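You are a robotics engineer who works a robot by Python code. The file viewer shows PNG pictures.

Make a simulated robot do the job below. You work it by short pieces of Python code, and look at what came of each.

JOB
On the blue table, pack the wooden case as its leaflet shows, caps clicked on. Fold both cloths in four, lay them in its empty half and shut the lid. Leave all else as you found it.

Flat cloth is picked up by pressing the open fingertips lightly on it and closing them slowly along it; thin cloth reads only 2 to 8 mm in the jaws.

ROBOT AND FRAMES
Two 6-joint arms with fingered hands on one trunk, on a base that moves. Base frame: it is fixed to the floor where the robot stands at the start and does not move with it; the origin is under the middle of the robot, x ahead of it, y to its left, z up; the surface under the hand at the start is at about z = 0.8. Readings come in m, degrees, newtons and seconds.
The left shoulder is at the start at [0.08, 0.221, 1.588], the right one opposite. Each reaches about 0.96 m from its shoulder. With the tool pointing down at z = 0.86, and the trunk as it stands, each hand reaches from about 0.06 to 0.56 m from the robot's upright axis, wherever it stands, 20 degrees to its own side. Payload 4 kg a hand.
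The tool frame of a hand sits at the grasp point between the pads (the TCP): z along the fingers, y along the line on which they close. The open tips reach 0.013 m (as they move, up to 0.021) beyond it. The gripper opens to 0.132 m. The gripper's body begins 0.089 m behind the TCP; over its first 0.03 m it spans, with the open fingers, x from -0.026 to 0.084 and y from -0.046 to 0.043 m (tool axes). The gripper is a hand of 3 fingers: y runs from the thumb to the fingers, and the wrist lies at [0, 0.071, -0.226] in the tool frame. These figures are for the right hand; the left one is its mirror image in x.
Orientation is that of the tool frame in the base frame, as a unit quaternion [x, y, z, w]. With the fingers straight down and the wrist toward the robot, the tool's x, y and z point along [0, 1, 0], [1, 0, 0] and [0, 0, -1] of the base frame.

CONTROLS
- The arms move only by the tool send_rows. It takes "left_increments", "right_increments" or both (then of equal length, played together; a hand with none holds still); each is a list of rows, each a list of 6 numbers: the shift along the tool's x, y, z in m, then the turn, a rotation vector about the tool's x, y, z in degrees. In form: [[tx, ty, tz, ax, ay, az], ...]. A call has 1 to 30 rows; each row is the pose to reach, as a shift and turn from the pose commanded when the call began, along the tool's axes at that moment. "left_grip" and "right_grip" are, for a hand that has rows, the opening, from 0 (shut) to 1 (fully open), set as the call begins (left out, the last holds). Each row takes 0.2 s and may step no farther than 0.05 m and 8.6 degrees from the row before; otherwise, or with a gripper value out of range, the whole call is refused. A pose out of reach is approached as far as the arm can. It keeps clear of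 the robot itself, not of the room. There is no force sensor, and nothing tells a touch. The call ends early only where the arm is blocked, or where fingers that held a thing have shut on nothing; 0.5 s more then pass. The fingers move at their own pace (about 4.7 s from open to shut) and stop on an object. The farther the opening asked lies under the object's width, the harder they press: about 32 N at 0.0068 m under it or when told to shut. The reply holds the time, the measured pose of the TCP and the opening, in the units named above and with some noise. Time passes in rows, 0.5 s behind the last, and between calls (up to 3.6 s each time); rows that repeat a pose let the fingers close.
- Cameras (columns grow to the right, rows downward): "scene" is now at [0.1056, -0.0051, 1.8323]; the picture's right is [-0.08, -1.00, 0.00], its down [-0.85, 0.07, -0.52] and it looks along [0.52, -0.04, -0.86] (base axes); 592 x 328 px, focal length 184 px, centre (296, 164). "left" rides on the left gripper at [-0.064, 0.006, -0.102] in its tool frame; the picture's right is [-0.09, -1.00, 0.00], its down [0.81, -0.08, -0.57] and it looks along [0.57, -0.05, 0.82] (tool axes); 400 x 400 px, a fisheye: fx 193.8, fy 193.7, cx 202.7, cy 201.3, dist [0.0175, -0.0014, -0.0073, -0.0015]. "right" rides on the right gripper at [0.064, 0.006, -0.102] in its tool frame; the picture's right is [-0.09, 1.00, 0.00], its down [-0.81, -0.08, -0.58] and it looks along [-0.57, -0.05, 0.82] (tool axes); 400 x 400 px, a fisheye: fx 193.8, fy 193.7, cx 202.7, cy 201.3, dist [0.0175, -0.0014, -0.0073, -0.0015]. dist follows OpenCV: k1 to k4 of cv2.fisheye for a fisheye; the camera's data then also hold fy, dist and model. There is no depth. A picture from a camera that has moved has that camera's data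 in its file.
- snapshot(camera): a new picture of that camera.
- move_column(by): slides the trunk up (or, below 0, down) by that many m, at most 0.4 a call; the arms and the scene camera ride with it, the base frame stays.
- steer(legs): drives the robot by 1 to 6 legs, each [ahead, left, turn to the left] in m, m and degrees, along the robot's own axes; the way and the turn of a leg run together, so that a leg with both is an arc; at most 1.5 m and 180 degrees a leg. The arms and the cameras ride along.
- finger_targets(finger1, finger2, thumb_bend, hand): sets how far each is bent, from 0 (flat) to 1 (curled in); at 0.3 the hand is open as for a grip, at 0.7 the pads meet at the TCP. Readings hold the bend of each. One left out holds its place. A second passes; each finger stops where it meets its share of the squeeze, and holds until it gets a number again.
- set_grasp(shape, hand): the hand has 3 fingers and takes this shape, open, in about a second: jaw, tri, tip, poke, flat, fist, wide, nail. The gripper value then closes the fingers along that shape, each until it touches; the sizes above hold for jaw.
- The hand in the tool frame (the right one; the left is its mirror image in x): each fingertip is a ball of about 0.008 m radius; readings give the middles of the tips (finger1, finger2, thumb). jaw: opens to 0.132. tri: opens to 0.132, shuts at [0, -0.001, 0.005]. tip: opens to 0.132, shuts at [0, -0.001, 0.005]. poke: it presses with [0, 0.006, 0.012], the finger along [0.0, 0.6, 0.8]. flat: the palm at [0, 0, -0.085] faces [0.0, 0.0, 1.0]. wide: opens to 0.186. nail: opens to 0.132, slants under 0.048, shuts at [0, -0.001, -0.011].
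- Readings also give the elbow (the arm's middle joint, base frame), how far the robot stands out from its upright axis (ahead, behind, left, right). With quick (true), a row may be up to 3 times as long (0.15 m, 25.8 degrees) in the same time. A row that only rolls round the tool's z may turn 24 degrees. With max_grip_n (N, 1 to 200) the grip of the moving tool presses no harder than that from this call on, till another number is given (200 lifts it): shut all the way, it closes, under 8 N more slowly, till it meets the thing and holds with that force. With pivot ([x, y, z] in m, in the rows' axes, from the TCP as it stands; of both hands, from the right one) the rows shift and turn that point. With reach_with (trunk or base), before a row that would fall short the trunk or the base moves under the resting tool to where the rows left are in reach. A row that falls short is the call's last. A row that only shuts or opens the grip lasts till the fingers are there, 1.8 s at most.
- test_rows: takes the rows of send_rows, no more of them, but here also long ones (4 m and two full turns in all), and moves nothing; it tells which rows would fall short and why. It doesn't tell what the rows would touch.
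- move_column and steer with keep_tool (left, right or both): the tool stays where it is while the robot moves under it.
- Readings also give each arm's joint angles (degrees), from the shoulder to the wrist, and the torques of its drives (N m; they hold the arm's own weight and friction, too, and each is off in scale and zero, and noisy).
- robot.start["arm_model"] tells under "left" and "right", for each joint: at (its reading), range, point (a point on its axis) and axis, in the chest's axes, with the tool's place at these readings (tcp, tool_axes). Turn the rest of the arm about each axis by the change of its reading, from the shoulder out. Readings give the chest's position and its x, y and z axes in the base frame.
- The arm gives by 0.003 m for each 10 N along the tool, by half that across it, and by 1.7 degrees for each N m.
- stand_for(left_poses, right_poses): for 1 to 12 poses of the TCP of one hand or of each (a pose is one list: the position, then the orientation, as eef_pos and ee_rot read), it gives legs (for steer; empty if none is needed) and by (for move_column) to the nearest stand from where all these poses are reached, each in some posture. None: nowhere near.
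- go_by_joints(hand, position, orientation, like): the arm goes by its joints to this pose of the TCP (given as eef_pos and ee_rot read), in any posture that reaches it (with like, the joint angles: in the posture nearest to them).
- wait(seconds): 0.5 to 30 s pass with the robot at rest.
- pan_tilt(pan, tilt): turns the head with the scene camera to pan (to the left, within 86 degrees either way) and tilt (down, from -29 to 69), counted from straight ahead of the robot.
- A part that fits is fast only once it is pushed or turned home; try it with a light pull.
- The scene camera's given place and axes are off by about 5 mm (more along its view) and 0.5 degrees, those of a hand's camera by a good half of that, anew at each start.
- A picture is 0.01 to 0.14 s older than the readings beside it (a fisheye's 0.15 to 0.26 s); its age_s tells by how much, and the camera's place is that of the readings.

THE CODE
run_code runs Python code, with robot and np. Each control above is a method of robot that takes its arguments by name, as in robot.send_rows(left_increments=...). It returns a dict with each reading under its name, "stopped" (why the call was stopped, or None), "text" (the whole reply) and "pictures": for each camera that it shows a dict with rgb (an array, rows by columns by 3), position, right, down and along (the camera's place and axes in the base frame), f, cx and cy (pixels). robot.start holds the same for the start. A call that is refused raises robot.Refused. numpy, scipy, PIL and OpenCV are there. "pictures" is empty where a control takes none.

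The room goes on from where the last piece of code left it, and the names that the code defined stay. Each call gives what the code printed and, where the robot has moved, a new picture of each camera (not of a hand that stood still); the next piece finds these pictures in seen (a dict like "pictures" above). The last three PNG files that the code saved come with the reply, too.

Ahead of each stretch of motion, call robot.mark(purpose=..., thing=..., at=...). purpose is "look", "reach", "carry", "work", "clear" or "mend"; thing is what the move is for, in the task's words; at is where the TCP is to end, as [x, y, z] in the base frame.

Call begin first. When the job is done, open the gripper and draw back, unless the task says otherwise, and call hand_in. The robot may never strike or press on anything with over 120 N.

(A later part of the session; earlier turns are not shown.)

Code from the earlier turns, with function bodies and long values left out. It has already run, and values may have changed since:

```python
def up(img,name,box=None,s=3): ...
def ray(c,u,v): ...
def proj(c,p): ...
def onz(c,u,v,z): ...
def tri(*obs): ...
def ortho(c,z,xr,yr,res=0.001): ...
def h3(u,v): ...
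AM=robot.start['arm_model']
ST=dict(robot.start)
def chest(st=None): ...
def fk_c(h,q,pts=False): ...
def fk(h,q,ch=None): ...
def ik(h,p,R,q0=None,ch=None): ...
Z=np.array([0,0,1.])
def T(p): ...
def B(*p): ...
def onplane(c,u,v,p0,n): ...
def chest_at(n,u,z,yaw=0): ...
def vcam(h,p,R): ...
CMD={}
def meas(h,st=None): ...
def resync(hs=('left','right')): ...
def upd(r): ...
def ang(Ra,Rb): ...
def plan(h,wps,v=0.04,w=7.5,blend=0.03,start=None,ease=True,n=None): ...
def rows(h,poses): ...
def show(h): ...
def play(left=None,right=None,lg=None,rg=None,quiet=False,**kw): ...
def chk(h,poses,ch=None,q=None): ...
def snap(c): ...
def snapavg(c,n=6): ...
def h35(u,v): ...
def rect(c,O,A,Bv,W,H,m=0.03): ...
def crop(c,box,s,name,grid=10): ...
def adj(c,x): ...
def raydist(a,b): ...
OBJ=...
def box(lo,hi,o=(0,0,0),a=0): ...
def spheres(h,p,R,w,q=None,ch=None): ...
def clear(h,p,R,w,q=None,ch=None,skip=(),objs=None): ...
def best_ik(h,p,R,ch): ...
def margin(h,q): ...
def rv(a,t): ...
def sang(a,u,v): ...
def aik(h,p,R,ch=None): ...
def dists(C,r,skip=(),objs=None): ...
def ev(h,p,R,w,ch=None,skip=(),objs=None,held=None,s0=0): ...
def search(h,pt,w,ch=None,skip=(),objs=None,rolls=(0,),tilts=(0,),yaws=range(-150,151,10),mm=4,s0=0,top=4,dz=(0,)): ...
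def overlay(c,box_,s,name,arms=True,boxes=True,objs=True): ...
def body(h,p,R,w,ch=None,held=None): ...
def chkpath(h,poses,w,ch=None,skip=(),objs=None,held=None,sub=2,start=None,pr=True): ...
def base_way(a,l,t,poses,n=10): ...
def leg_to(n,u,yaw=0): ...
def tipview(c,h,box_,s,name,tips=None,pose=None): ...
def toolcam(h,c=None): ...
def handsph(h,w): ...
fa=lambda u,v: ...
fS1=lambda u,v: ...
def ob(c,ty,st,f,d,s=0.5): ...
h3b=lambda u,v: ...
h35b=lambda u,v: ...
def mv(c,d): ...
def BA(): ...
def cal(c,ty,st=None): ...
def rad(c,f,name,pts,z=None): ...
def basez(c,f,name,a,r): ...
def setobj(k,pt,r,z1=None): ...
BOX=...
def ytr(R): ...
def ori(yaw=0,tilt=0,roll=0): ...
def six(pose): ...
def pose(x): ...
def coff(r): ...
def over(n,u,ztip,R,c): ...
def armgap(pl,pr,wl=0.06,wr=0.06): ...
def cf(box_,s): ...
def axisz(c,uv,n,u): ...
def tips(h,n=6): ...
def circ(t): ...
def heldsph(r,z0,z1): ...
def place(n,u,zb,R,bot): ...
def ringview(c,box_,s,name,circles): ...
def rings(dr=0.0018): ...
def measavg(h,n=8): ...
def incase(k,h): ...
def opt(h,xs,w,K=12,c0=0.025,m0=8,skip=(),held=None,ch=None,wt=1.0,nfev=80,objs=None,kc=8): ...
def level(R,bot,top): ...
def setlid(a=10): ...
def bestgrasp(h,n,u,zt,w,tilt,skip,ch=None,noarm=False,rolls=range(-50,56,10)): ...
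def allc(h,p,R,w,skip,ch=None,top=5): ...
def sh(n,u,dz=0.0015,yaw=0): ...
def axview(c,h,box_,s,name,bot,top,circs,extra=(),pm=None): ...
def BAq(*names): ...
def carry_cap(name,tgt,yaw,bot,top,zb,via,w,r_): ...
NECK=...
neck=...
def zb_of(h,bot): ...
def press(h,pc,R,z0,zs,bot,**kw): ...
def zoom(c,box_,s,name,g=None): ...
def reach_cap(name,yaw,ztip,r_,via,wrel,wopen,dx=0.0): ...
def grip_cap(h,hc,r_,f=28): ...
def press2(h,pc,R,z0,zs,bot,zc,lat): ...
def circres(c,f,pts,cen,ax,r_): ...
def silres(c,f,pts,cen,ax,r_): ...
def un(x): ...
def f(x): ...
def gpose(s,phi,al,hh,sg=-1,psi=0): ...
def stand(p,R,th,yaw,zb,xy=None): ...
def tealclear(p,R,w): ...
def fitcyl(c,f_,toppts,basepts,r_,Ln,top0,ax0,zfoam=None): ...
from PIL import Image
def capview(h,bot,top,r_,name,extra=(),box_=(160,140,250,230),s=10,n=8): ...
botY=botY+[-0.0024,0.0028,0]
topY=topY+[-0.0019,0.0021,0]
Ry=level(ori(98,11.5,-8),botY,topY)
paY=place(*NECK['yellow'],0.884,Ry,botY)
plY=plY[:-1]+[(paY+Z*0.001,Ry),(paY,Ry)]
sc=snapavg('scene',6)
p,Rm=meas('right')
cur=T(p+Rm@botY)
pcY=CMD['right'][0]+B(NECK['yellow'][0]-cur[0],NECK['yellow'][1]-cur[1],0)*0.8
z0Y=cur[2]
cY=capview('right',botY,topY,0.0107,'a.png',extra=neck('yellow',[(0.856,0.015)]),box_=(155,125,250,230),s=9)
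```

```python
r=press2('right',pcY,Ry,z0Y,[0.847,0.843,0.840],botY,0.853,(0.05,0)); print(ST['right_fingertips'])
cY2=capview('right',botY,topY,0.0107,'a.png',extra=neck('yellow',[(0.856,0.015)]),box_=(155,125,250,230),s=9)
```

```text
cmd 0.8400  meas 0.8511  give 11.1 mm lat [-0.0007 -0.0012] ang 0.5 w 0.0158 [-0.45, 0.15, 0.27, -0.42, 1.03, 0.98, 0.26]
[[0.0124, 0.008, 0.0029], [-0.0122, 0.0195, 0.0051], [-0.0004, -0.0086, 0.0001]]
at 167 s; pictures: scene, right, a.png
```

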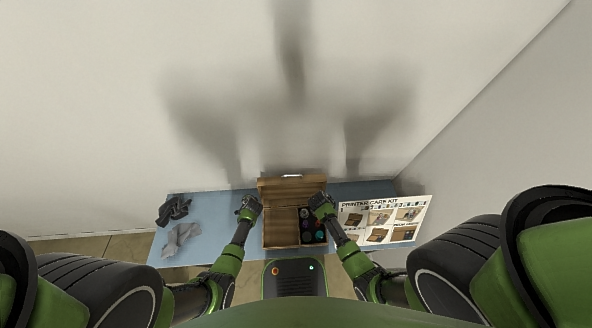

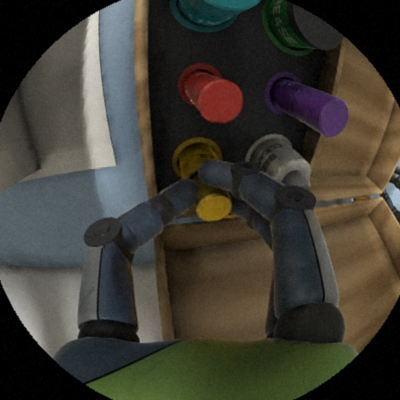

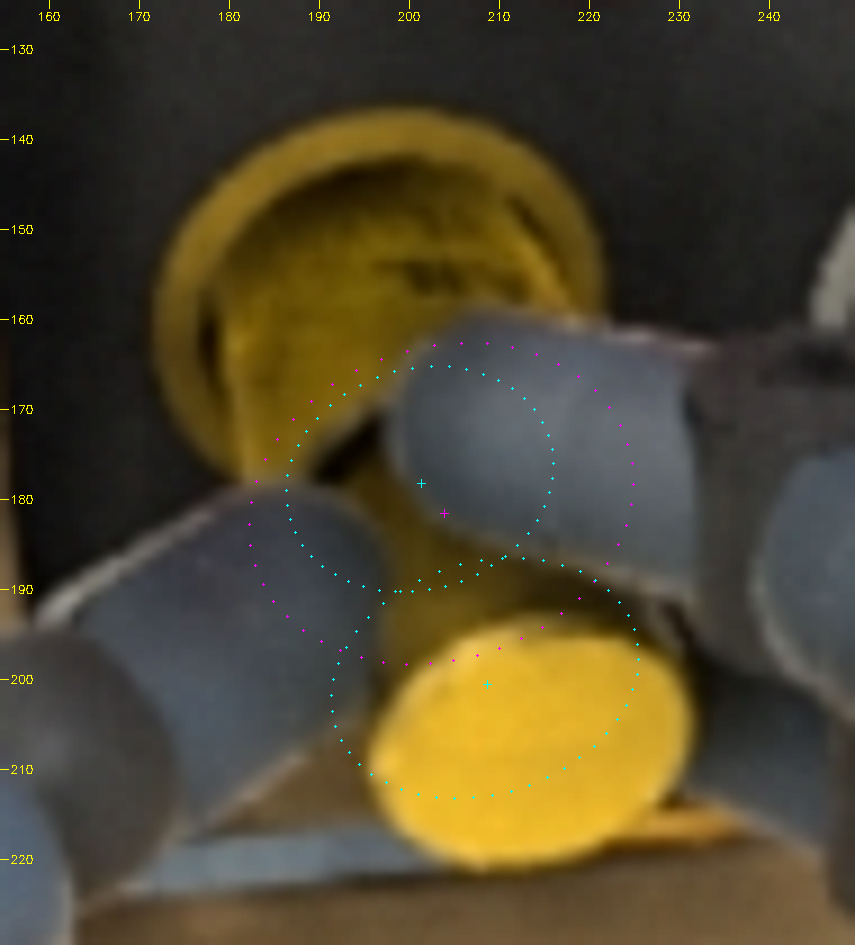

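```python
r=press2('right',pcY,Ry,z0Y,[0.838,0.846,0.853,0.858,0.859],botY,0.853,(0.05,0)); print(ST['right_fingertips'])
cY3=capview('right',botY,topY,0.0107,'a.png',extra=neck('yellow',[(0.856,0.015)]),box_=(155,125,250,230),s=9)
```

```text
cmd 0.8590  meas 0.8593  give 0.3 mm lat [-0.0009 -0.0006] ang 0.3 w 0.0142 [0.18, 4.46, 0.72, 8.43, -0.38, 0.03, 0.09]
[[0.0121, 0.0065, 0.0026], [-0.0121, 0.0189, 0.006], [0.0003, -0.0098, 0.0005]]
at 169 s; pictures: scene, right, a.png
```

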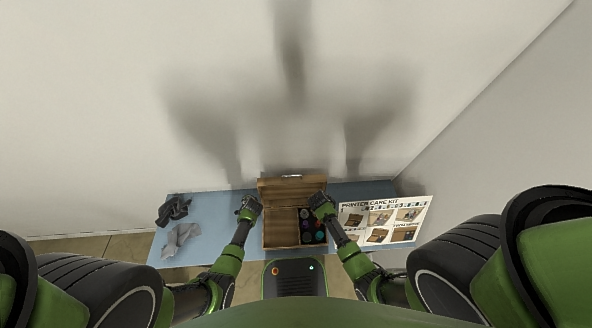

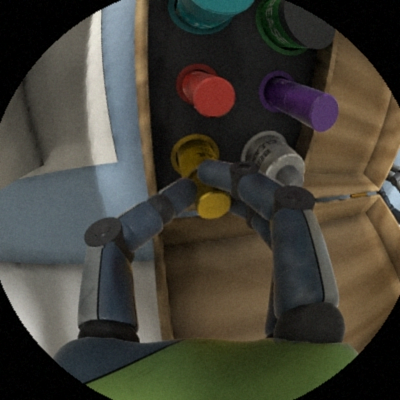

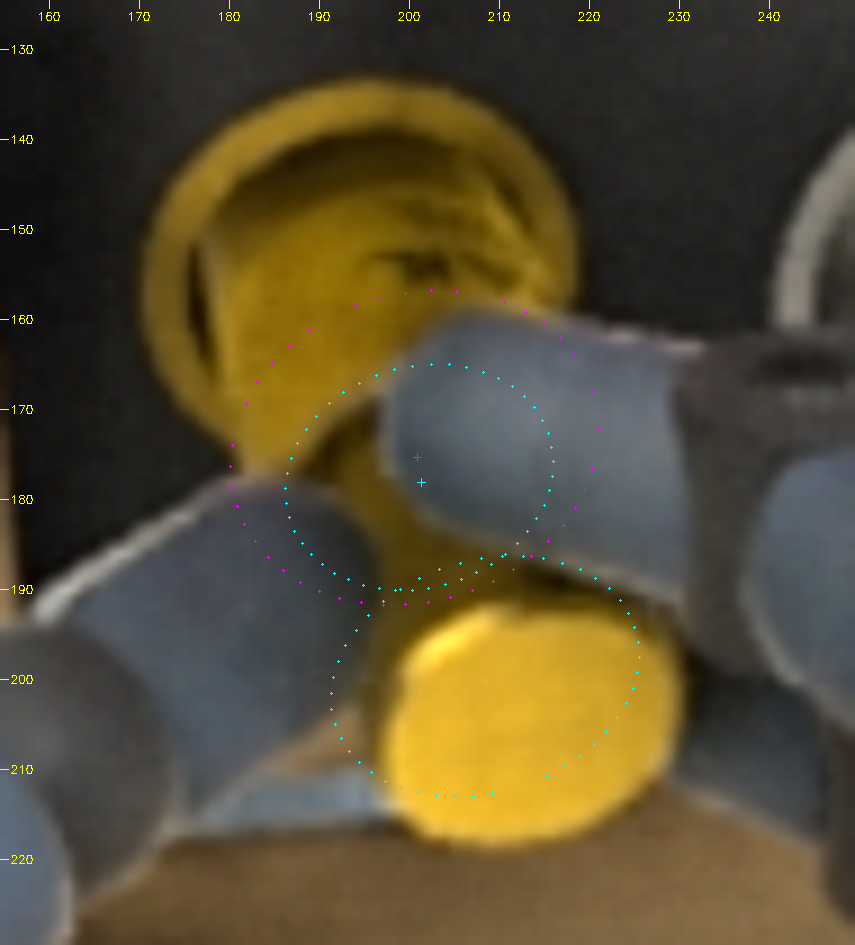

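```python
robot.mark(purpose='clear',thing='yellow cap',at=[float(x) for x in pcY+Z*(0.853-z0Y)])
r=press2('right',pcY,Ry,z0Y,[0.8545,0.853],botY,0.853,(0.05,0))
OBJ['yellow'][4]=0.882
print(allc('right',*CMD['right'],0.042,('yellow',)))
r=play(right=[CMD['right']]*2,rg=0.042/0.132)
im=snapavg('right',8); cY4=cal(im,'right'); ringview(cY4,(155,125,250,230),9,'a.png',neck('yellow',[(0.856,0.015),(0.856,0.0107),(0.8807,0.0107)]))
```

```text
cmd 0.8530  meas 0.8536  give 0.6 mm lat [-0.001  -0.0005] ang 0.3 w 0.0142 [0.08, 4.79, 0.61, 6.85, -0.24, 0.23, 0.18]
([('cright', 14, 9), ('white', 8, 12), ('leaf', 35, 19), ('foam', 14, 27), ('red', 1, 28)], array([-19., -10.,   0.,  88., -31., -80., -69.]))
right T [0.5195 0.1151 0.8708] err [-0.0009 -0.0004 -0.0002] ang 0.3 w 0.0422 q [-19.2, -11.0, 0.0, 89.1, -31.1, -80.3, -69.6]
at 172 s; pictures: scene, right, a.png
```

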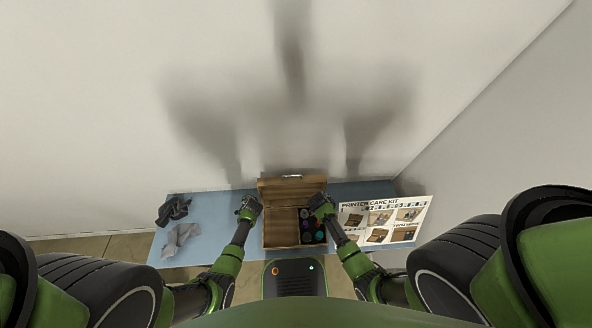

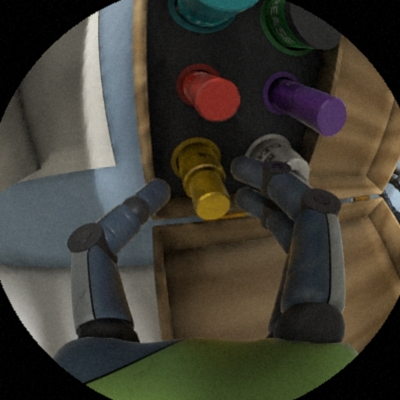

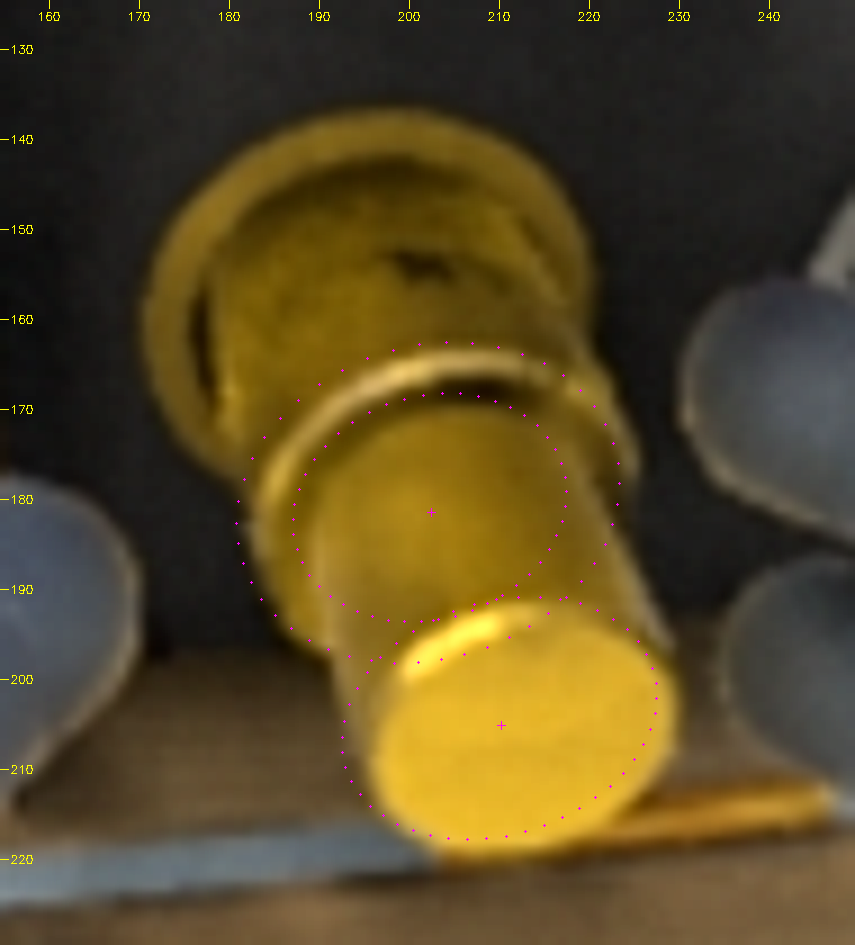

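```python
botW=np.array([-0.0003,0.0017,0.0163]); topW=np.array([-0.0003,0.0029,-0.0037])
Rw=level(ori(-135),botW,topW); paW=place(*NECK['white'],0.886,Rw,botW)
print(BOX['leaf'])
for pt in [(0.30,0.0,0.98),(0.30,0.05,0.98),(0.28,0.1,0.98),(0.33,0.10,0.96),(0.30,0.1,0.94)]:
    for y,t in [(98,0),(90,10),(70,10),(45,20)]:
        ps=(B(*pt),ori(y,t)); print(pt,y,t,ev('right',*ps,0.042),armgap((paW,Rw),ps,0.02,0.042))
sc=snapavg('scene',10); zoom(sc,(140,180,230,275),10,'a.png')
im=snapavg('left',6); Image.fromarray(im['rgb']).resize((800,800),Image.LANCZOS).save('b.png')
```

```text
(array([ 0.4187, -0.1595,  0.9315]), array([[ 0.8771,  0.    ,  0.4802],
       [ 0.    ,  1.    ,  0.    ],
       [-0.4802,  0.    ,  0.8771]]), array([0.0035, 0.2105, 0.1525]))
(0.3, 0.0, 0.98) 98 0 (19.6, 0.1066, 'leaf', 7) 0.125
(0.3, 0.0, 0.98) 90 10 (19.1, 0.1054, 'leaf', 7) 0.134
(0.3, 0.0, 0.98) 70 10 (19.6, 0.0972, 'leaf', 7) 0.126
(0.3, 0.0, 0.98) 45 20 (19.1, 0.093, 'leaf', 7) 0.156
(0.3, 0.05, 0.98) 98 0 (8.9, 0.1099, 'leaf', 14) 0.105
(0.3, 0.05, 0.98) 90 10 (19.4, 0.1089, 'leaf', 7) 0.115
(0.3, 0.05, 0.98) 70 10 (12.1, 0.0996, 'leaf', 7) 0.107
(0.3, 0.05, 0.98) 45 20 (18.4, 0.0936, 'leaf', 7) 0.129
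(0.28, 0.1, 0.98) 98 0 (-3.7, 0.1265, 'teal', 7) 0.082
(0.28, 0.1, 0.98) 90 10 (7.4, 0.1269, 'teal', 7) 0.108
(0.28, 0.1, 0.98) 70 10 (2.5, 0.1201, 'teal', 7) 0.102
(0.28, 0.1, 0.98) 45 20 (14.1, 0.1192, 'teal', 7) 0.131
(0.33, 0.1, 0.96) 98 0 (4.1, 0.0765, 'leaf', 14) 0.047
(0.33, 0.1, 0.96) 90 10 (12.4, 0.0779, 'leaf', 14) 0.063
(0.33, 0.1, 0.96) 70 10 (5.4, 0.0748, 'teal', 7) 0.056
(0.33, 0.1, 0.96) 45 20 (13.3, 0.0767, 'teal', 7) 0.087
(0.3, 0.1, 0.94) 98 0 (3.9, 0.0866, 'teal', 7) 0.061
(0.3, 0.1, 0.94) 90 10 (14.0, 0.0859, 'teal', 7) 0.08
(0.3, 0.1, 0.94) 70 10 (8.3, 0.0781, 'teal', 7) 0.073
(0.3, 0.1, 0.94) 45 20 (18.2, 0.076, 'teal', 7) 0.109
at 172 s; pictures: a.png, b.png
```

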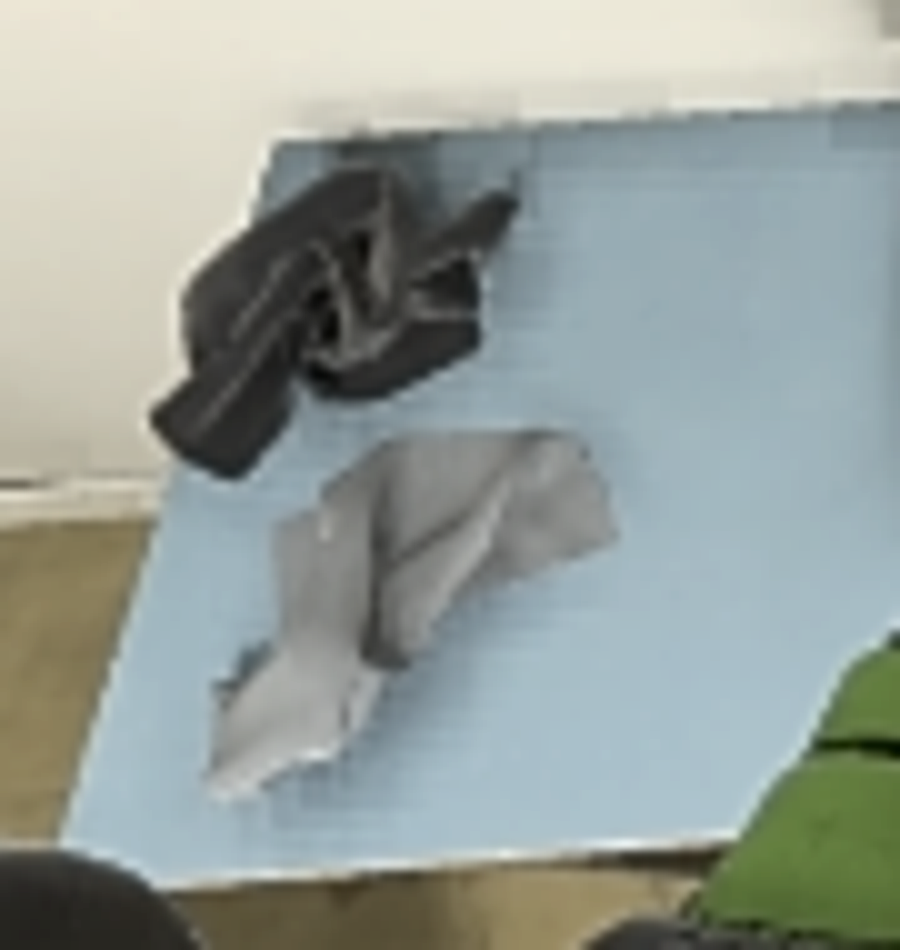

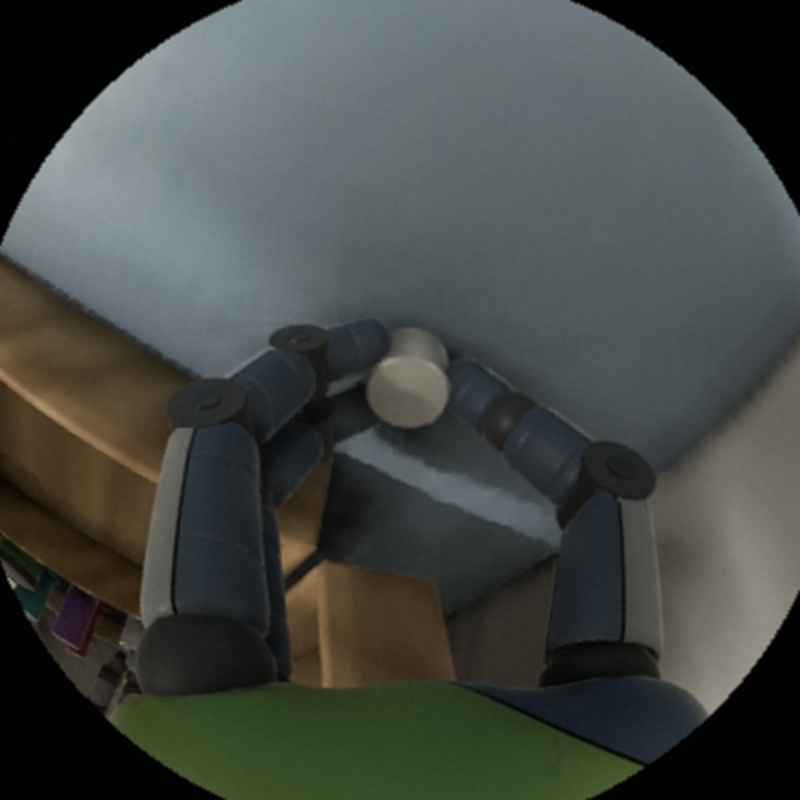

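```python
xs0=six((CMD['right'][0]+Z*0.028,CMD['right'][1])); xe=np.array([0.335,0.06,0.955,85,12,0])
X=opt('right',[xs0,[0.49,0.135,0.93,96,5,-4],[0.41,0.12,0.95,90,8,0],xe],0.042,K=6,nfev=40,m0=10)
print(X.round(3))
plr=plan('right',[pose(x) for x in X],blend=0.015)
print(chkpath('right',plr,0.042,sub=3))
p0,R0_=CMD['left']; hsW=np.array([(*(botW+topW)/2,0.014)]); tA=T(paW)
wps=[(B(T(p0)[0]-0.002,T(p0)[1]+0.002,0.86),R0_),(B(0.52,0.44,0.895),ori(-147)),(B(0.505,0.33,0.915),ori(-140)),(B(tA[0],tA[1]+0.01,0.92),Rw),(paW+Z*0.0015,Rw)]
pl=plan('left',wps,blend=0.02)+[(paW,Rw)]
print(chkpath('left',pl,0.0185,skip=('whitecap',),held=hsW,sub=3))
for d in range(0,8):
    L=[CMD['left']]*d+pl; Rr=plr+[plr[-1]]*max(0,len(L)-len(plr))
    print(d,min(armgap(a,b,0.02,0.042) for a,b in zip(L,Rr)))
```

```text
[[  0.52    0.115   0.899  97.788   9.961  -6.863]
 [  0.515   0.131   0.936 102.241   1.711  -1.204]
 [  0.494   0.139   0.956 104.691  -1.292   0.373]
 [  0.465   0.14    0.964 105.198  -1.111  -0.065]
 [  0.432   0.132   0.966 103.337   0.987  -0.959]
 [  0.399   0.113   0.964  98.505   4.131  -1.035]
 [  0.367   0.088   0.96   92.102   7.922  -0.625]
 [  0.335   0.06    0.955  85.     12.      0.   ]]
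right 10 rows: m31/3yello m24/7yello m17/21leaf m11/36 m10/24leaf m10/19leaf m10/25leaf m12/34 m16/50 m19/64
(10.0, 0.0038)
left 12 rows: m54/4table m51/25cleft m51/29cleft m50/34 m43/28lidl m36/32 m32/51 m29/43 m27/26white m27/18white m28/7white m29/6white
(27.6, 0.0042)
0 0.031
1 0.064
2 0.077
3 0.077
4 0.077
5 0.077
6 0.077
7 0.077
at 172 s; pictures: none, as the robot has not moved
```

```python
robot.mark(purpose='carry',thing='white cap',at=[float(x) for x in paW])
play(left=[CMD['left']]+pl,right=plr); OBJ.pop('whitecap',None)
cW=capview('left',botW,topW,0.013,'a.png',extra=neck('white',[(0.876,0.007),(0.861,0.0103),(0.861,0.0185)])+rings(),box_=(155,115,255,225),s=9)
```

```text
left T [0.5249 0.1889 0.9019] err [ 0.0004  0.0005 -0.0003] ang 0.4 w 0.0185 q [-51.1, 10.1, 0.0, 70.6, -36.6, -85.9, -80.1]
right T [0.3344 0.0591 0.955 ] err [-0.0006 -0.0009  0.    ] ang 0.3 w 0.0419 q [-16.8, -38.7, 0.0, 121.6, -26.0, -93.6, -67.4]
at 176 s; pictures: scene, right, left, a.png
```

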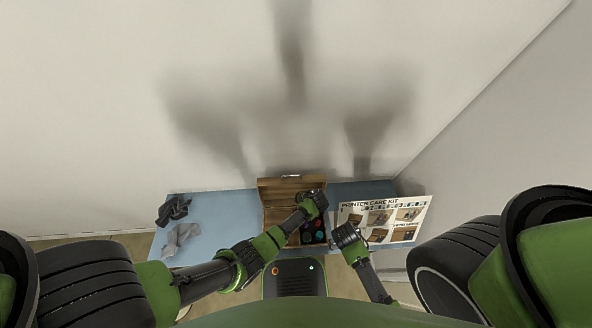

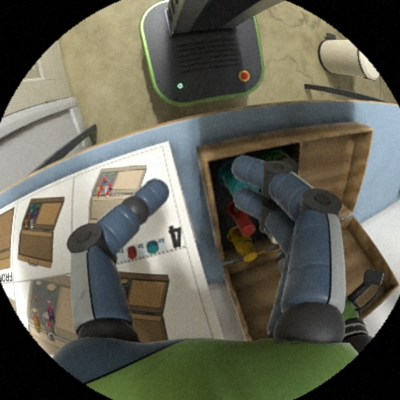

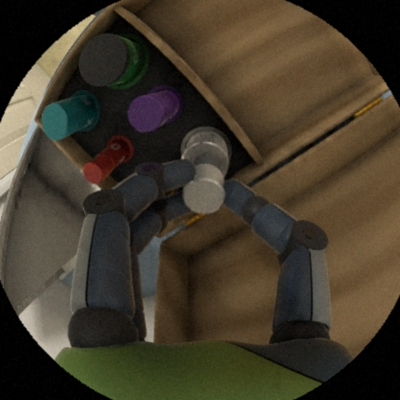

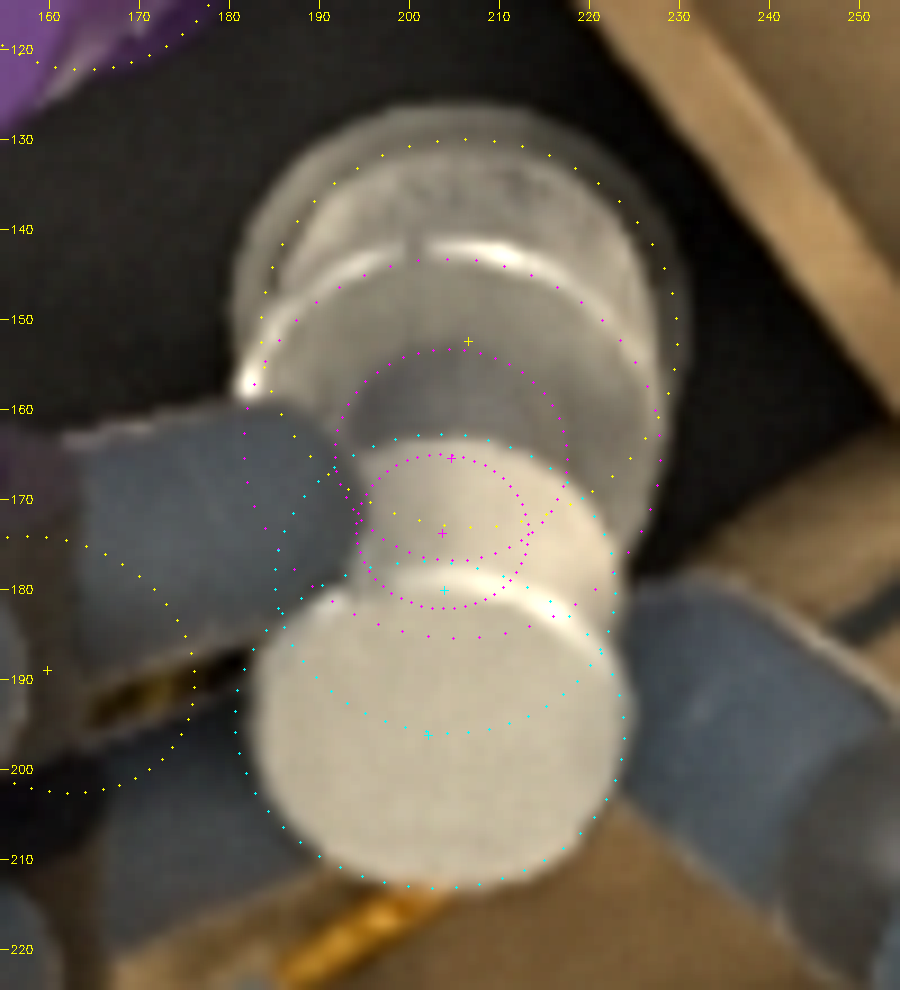

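```python
botW=botW+[0,-0.0006,0]; topW=topW+[0,-0.0007,0]
p,Rm=meas('left'); cur=T(p+Rm@botW); print(cur,NECK['white'])
pcW=CMD['left'][0]+B(NECK['white'][0]-cur[0],NECK['white'][1]-cur[1],0)*0.7; z0W=cur[2]
robot.mark(purpose='work',thing='white cap',at=[float(x) for x in pcW+Z*(0.843-z0W)])
r=press2('left',pcW,Rw,z0W,[0.881,0.875,0.869,0.864,0.859,0.855],botW,0.858,(-0.13,0.2)); print(ST['left_fingertips'])
cW=capview('left',botW,topW,0.013,'a.png',extra=neck('white',[(0.861,0.0185)]),box_=(155,120,255,230),s=9)
```

```text
[0.5232 0.1878 0.8857] (0.5223, 0.1868)
cmd 0.8550  meas 0.8610  give 6.0 mm lat [0.0007 0.    ] ang 0.4 w 0.0188 [0.04, 5.9, 0.27, 5.53, -0.26, 0.35, 0.09]
[[-0.0123, 0.0141, 0.004], [0.0115, 0.0141, 0.004], [-0.0001, -0.0174, 0.0032]]
at 177 s; pictures: scene, left, a.png
```

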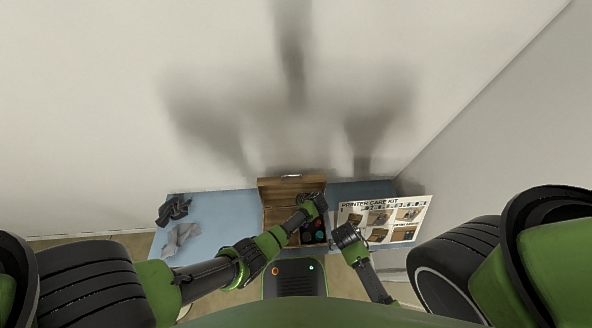

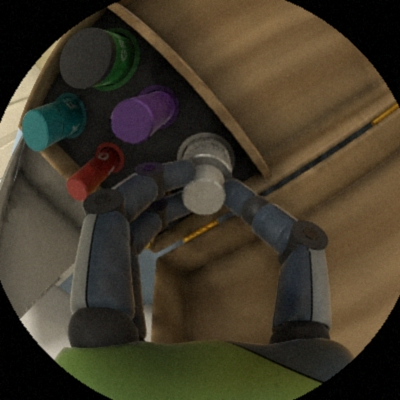

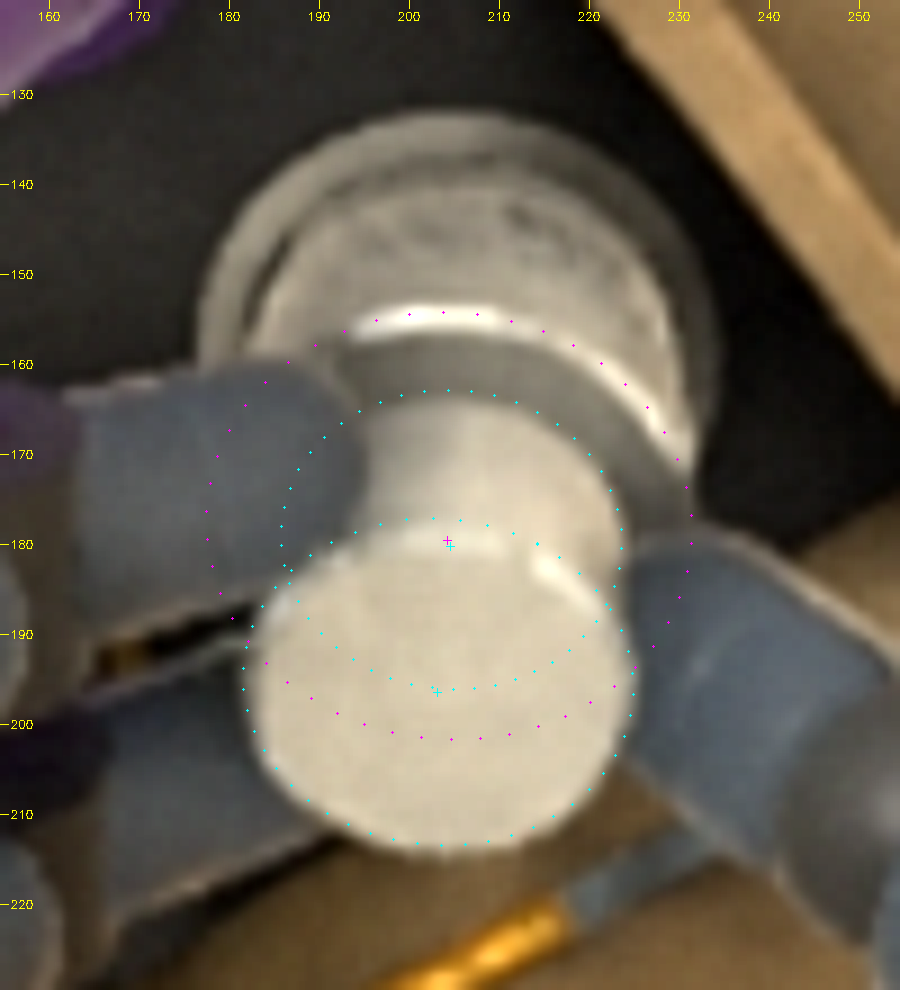

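```python
r=press2('left',pcW,Rw,z0W,[0.851,0.847,0.8435],botW,0.858,(-0.15,0.17)); print(ST['left_fingertips'])
cW=capview('left',botW,topW,0.013,'a.png',extra=neck('white',[(0.861,0.0185)]),box_=(155,120,255,230),s=8)
r=press2('left',pcW,Rw,z0W,[0.851,0.859,0.865,0.866],botW,0.858,(-0.15,0.17)); print(ST['left_fingertips'])
cW=capview('left',botW,topW,0.013,'b.png',extra=neck('white',[(0.861,0.0185)]),box_=(155,120,255,230),s=8)
```

```text
cmd 0.8435  meas 0.8580  give 14.5 mm lat [0.0011 0.0004] ang 0.9 w 0.0208 [-1.65, -4.18, -0.57, -1.21, 1.41, 0.48, 0.17]
[[-0.0124, 0.0157, 0.0041], [0.0113, 0.0146, 0.0045], [0.0002, -0.016, 0.0013]]
cmd 0.8660  meas 0.8665  give 0.5 mm lat [ 0.0003 -0.0002] ang 0.2 w 0.0188 [-0.23, 10.59, 0.05, 9.44, -0.85, -0.09, 0.11]
[[-0.0124, 0.0157, 0.0041], [0.0115, 0.0148, 0.0047], [0.0004, -0.0148, 0.0022]]
at 184 s; pictures: scene, left, a.png, b.png
```

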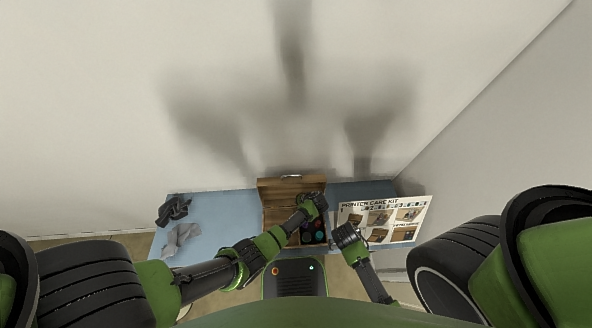

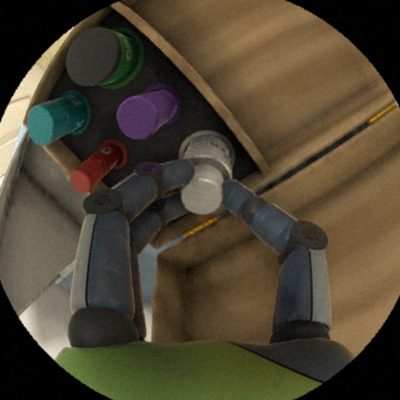

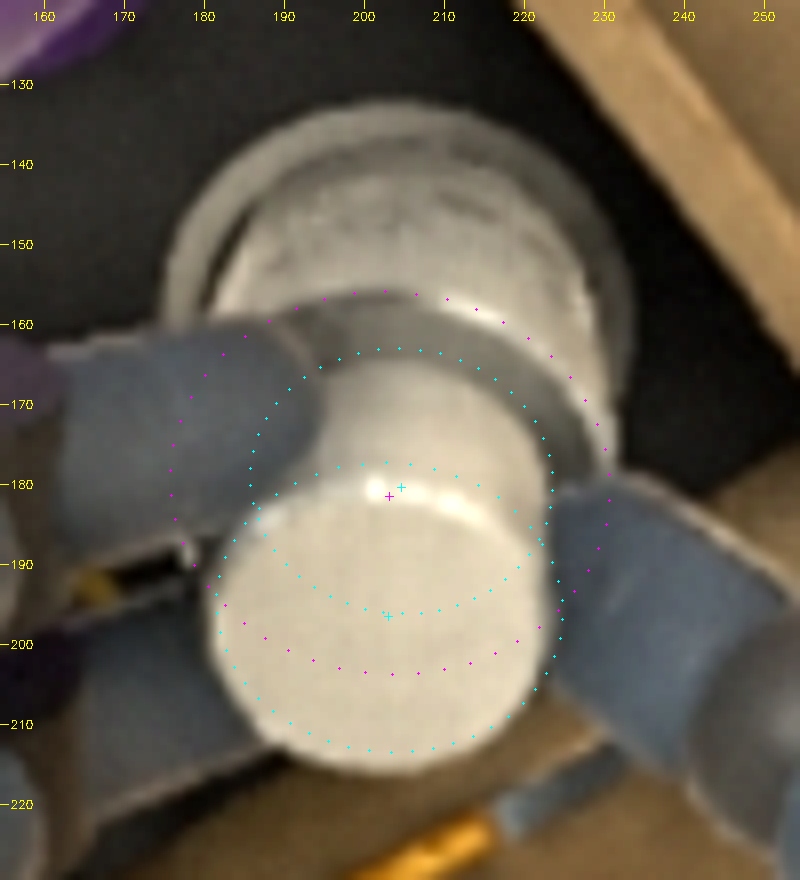

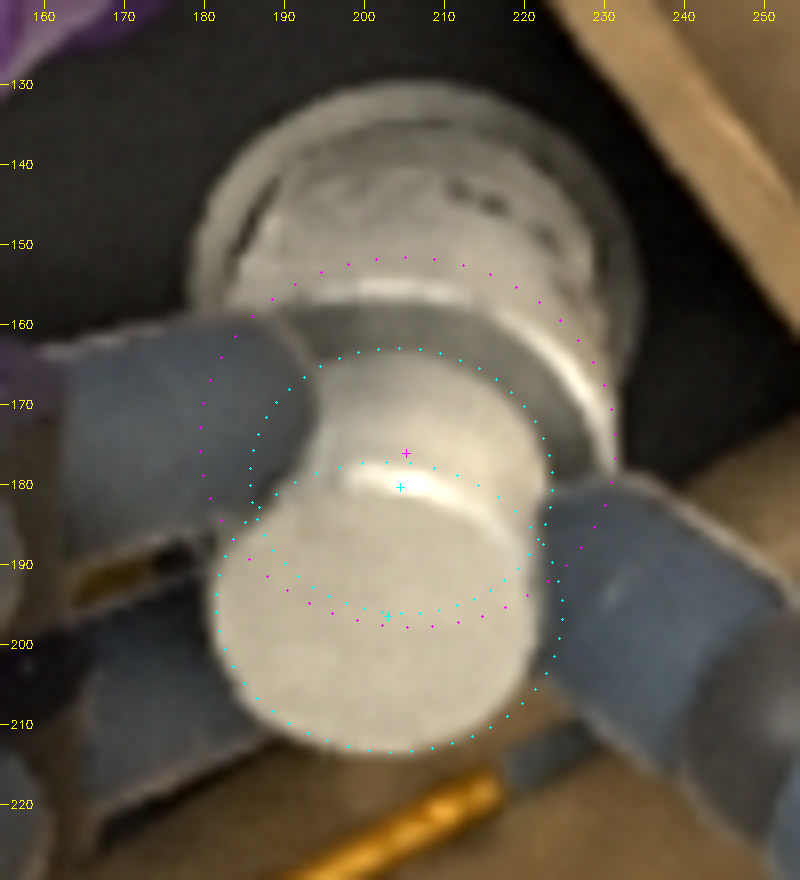

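```python
robot.mark(purpose='clear',thing='white cap',at=[float(x) for x in pcW+Z*(0.860-z0W)])
r=press2('left',pcW,Rw,z0W,[0.8615,0.860],botW,0.858,(-0.15,0.17))
OBJ['white'][4]=0.881
print(allc('left',*CMD['left'],0.046,('white',)))
r=play(left=[CMD['left']]*2,lg=0.046/0.132)
imL=snapavg('left',8); Image.fromarray(imL['rgb']).resize((800,800),Image.LANCZOS).save('a.png')
imR=snapavg('right',8); Image.fromarray(imR['rgb']).resize((1000,1000),Image.LANCZOS).save('b.png')
print({k:ST[k] for k in ['trunk travel left (down, up)','robot x, y, heading','stands out','chest position']}); print(AM['left']['range'],AM['right']['range'])
```

```text
cmd 0.8600  meas 0.8607  give 0.7 mm lat [0.0005 0.0004] ang 0.2 w 0.0185 [-0.66, 10.85, 0.05, 8.61, -0.81, -0.09, 0.13]
([('purple', 8, 9), ('yellow', 1, 15), ('cback', 14, 20), ('div', 14, 20), ('lidb', 14, 25)], array([-51.,  12.,   0.,  63., -37., -82., -77.]))
left T [0.5242 0.1882 0.8764] err [ 0.0004  0.0004 -0.0001] ang 0.2 w 0.0465 q [-51.2, 11.6, 0.0, 64.1, -36.8, -82.1, -76.6]
{'trunk travel left (down, up)': [-0.84, 0.0], 'robot x, y, heading': [0.2159, 0.2031, -20.8], 'stands out': [0.45, 0.29, 0.32, 0.35], 'chest position': [0.2172, 0.1986, 1.5872]}
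[[-107.0, 107.0], [-66.0, 124.0], [0.0, 0.0], [2.0, 147.0], [-164.0, 164.0], [-115.0, 115.0], [-172.0, 172.0]] [[-107.0, 107.0], [-66.0, 124.0], [0.0, 0.0], [2.0, 147.0], [-164.0, 164.0], [-115.0, 115.0], [-172.0, 172.0]]
at 186 s; pictures: scene, left, a.png, b.png
```

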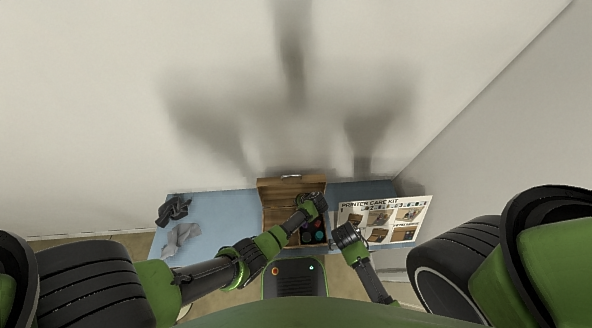

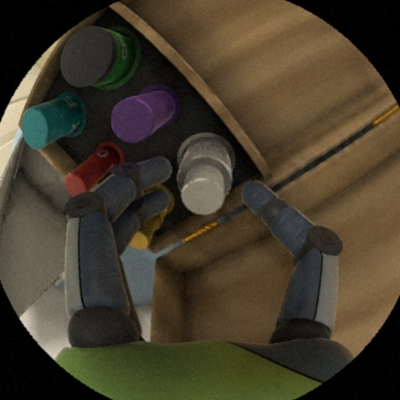

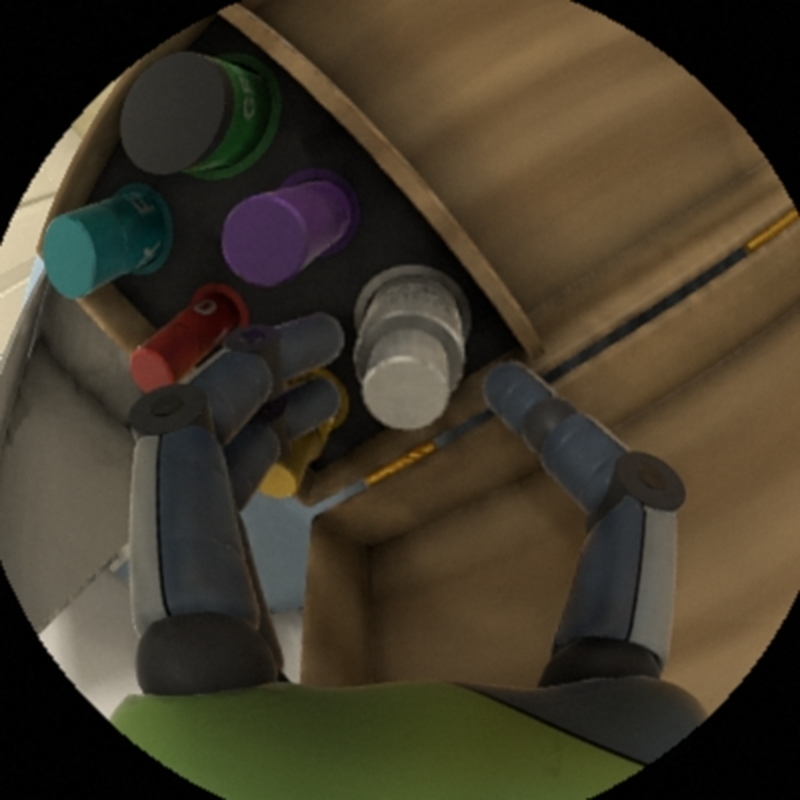

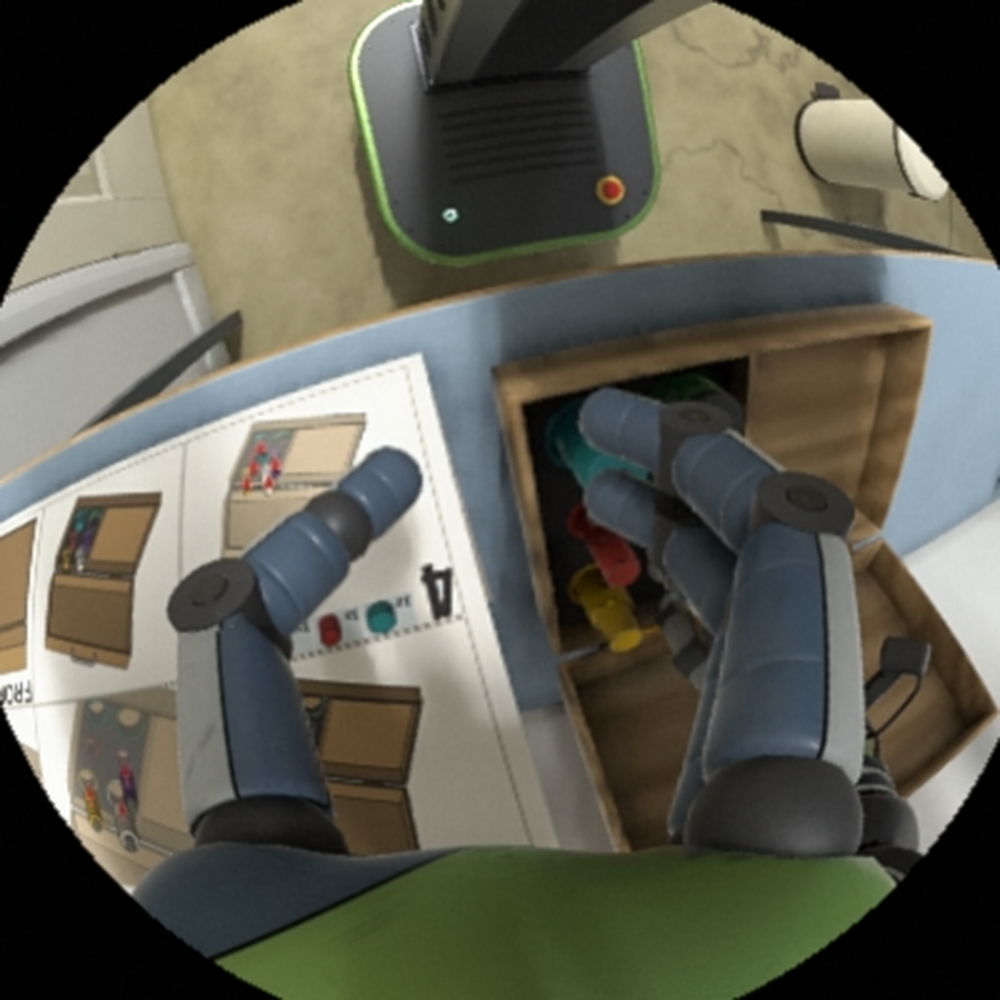

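```python
c=cal(imR,'right')
f=crop(c,(130,0,400,120),4,'a.png',grid=20)
for nm,(u,v,z) in {'leg foot':(306,86.5,0),'stool near':(319,53,0),'stool front':(326,72,0),'stool back':(326,40,0),'base left':(263,55,0.2),'base right':(140,22,0.2),'base front':(210,100,0.2),'leg right':(95,126,0)}.items(): print(nm,T(onz(c,u,v,z)).round(3))
print(T(np.array([*ST['robot x, y, heading'][:2],0])))
```

```text
leg foot [0.372 0.954 0.   ]
stool near [0.13  1.095 0.   ]
stool front [0.263 1.152 0.   ]
stool back [0.02  1.183 0.   ]
base left [0.19  0.537 0.2  ]
base right [-0.036  0.037  0.2  ]
base front [0.374 0.254 0.2  ]
leg right [ 0.366 -0.332  0.   ]
[0.1288 0.267  0.    ]
at 186 s; pictures: a.png
```

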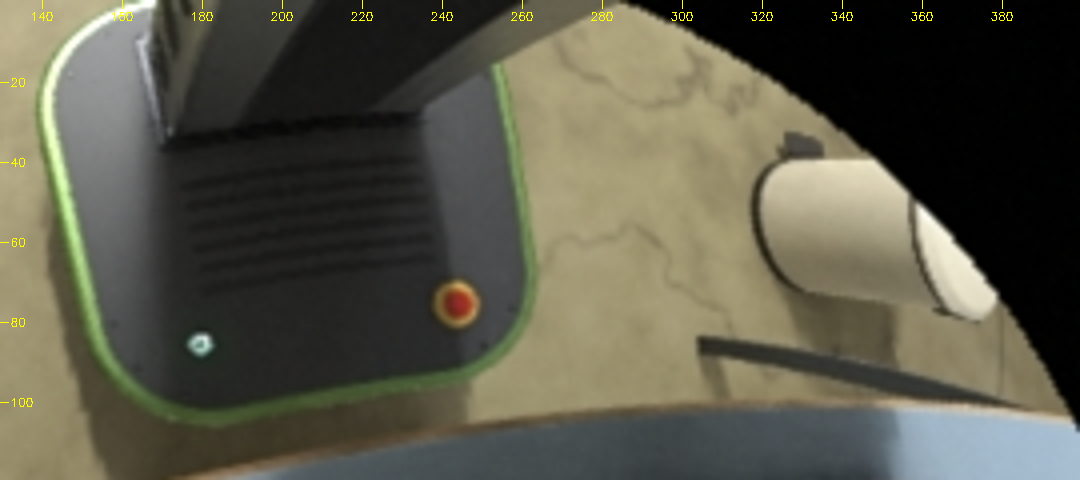

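```python
p0,R0_=CMD['left']
end=(B(0.42,0.50,0.96),ori(-90,0,0))
pl=plan('left',[(B(*T(p0)[:2],0.915),R0_),(B(0.47,0.30,0.95),ori(-120)),end],blend=0.025)
m,cm=chkpath('left',pl,0.046,sub=3); g=min(armgap(x,CMD['right'],0.046,0.042) for x in pl); print(m,cm,g)
leg=leg_to(0.129,0.63); print(leg)
base_way(*leg,{'left':end,'right':CMD['right']},n=8)
if m>3 and cm>0.003 and g>0.02:
    robot.mark(purpose='clear',thing='white cap',at=[float(x) for x in end[0]])
    play(left=pl)
    sc=snapavg('scene',6); zoom(sc,(240,160,380,270),7,'b.png'); imL0=snapavg('left',8); Image.fromarray(imL0['rgb']).resize((1000,1000),Image.LANCZOS).save('a.png')
```

```text
left 11 rows: m30/5white m24/15white m20/32 m16/48 m13/72 m12/97 m12/96 m12/99 m13/99 m14/105 m16/115
12.2 0.0051 0.069
[0.0008581024838905545, 0.3630174146108144, -0.2000000000000003]
[0.129 0.267] [(0.1196, 'cleft'), (0.07, 'leaf')]
[0.129 0.312] [(0.147, 'cleft'), (0.073, 'teal')]
[0.129 0.358] [(0.149, 'table'), (0.0726, 'teal')]
[0.129 0.403] [(0.149, 'table'), (0.0837, 'teal')]
[0.129 0.448] [(0.149, 'table'), (0.0959, 'green')]
[0.129 0.494] [(0.149, 'table'), (0.0962, 'cfront')]
[0.129 0.539] [(0.149, 'table'), (0.0962, 'cfront')]
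[0.129 0.585] [(0.149, 'table'), (0.0962, 'cfront')]
[0.129 0.63 ] [(0.149, 'table'), (0.0962, 'cfront')]
left T [0.42   0.5007 0.9607] err [-0.      0.0007  0.0007] ang 0.2 w 0.0462 q [-15.3, -24.9, 0.0, 113.7, -39.1, -98.6, -77.7]
at 189 s; pictures: scene, left, b.png, a.png
```

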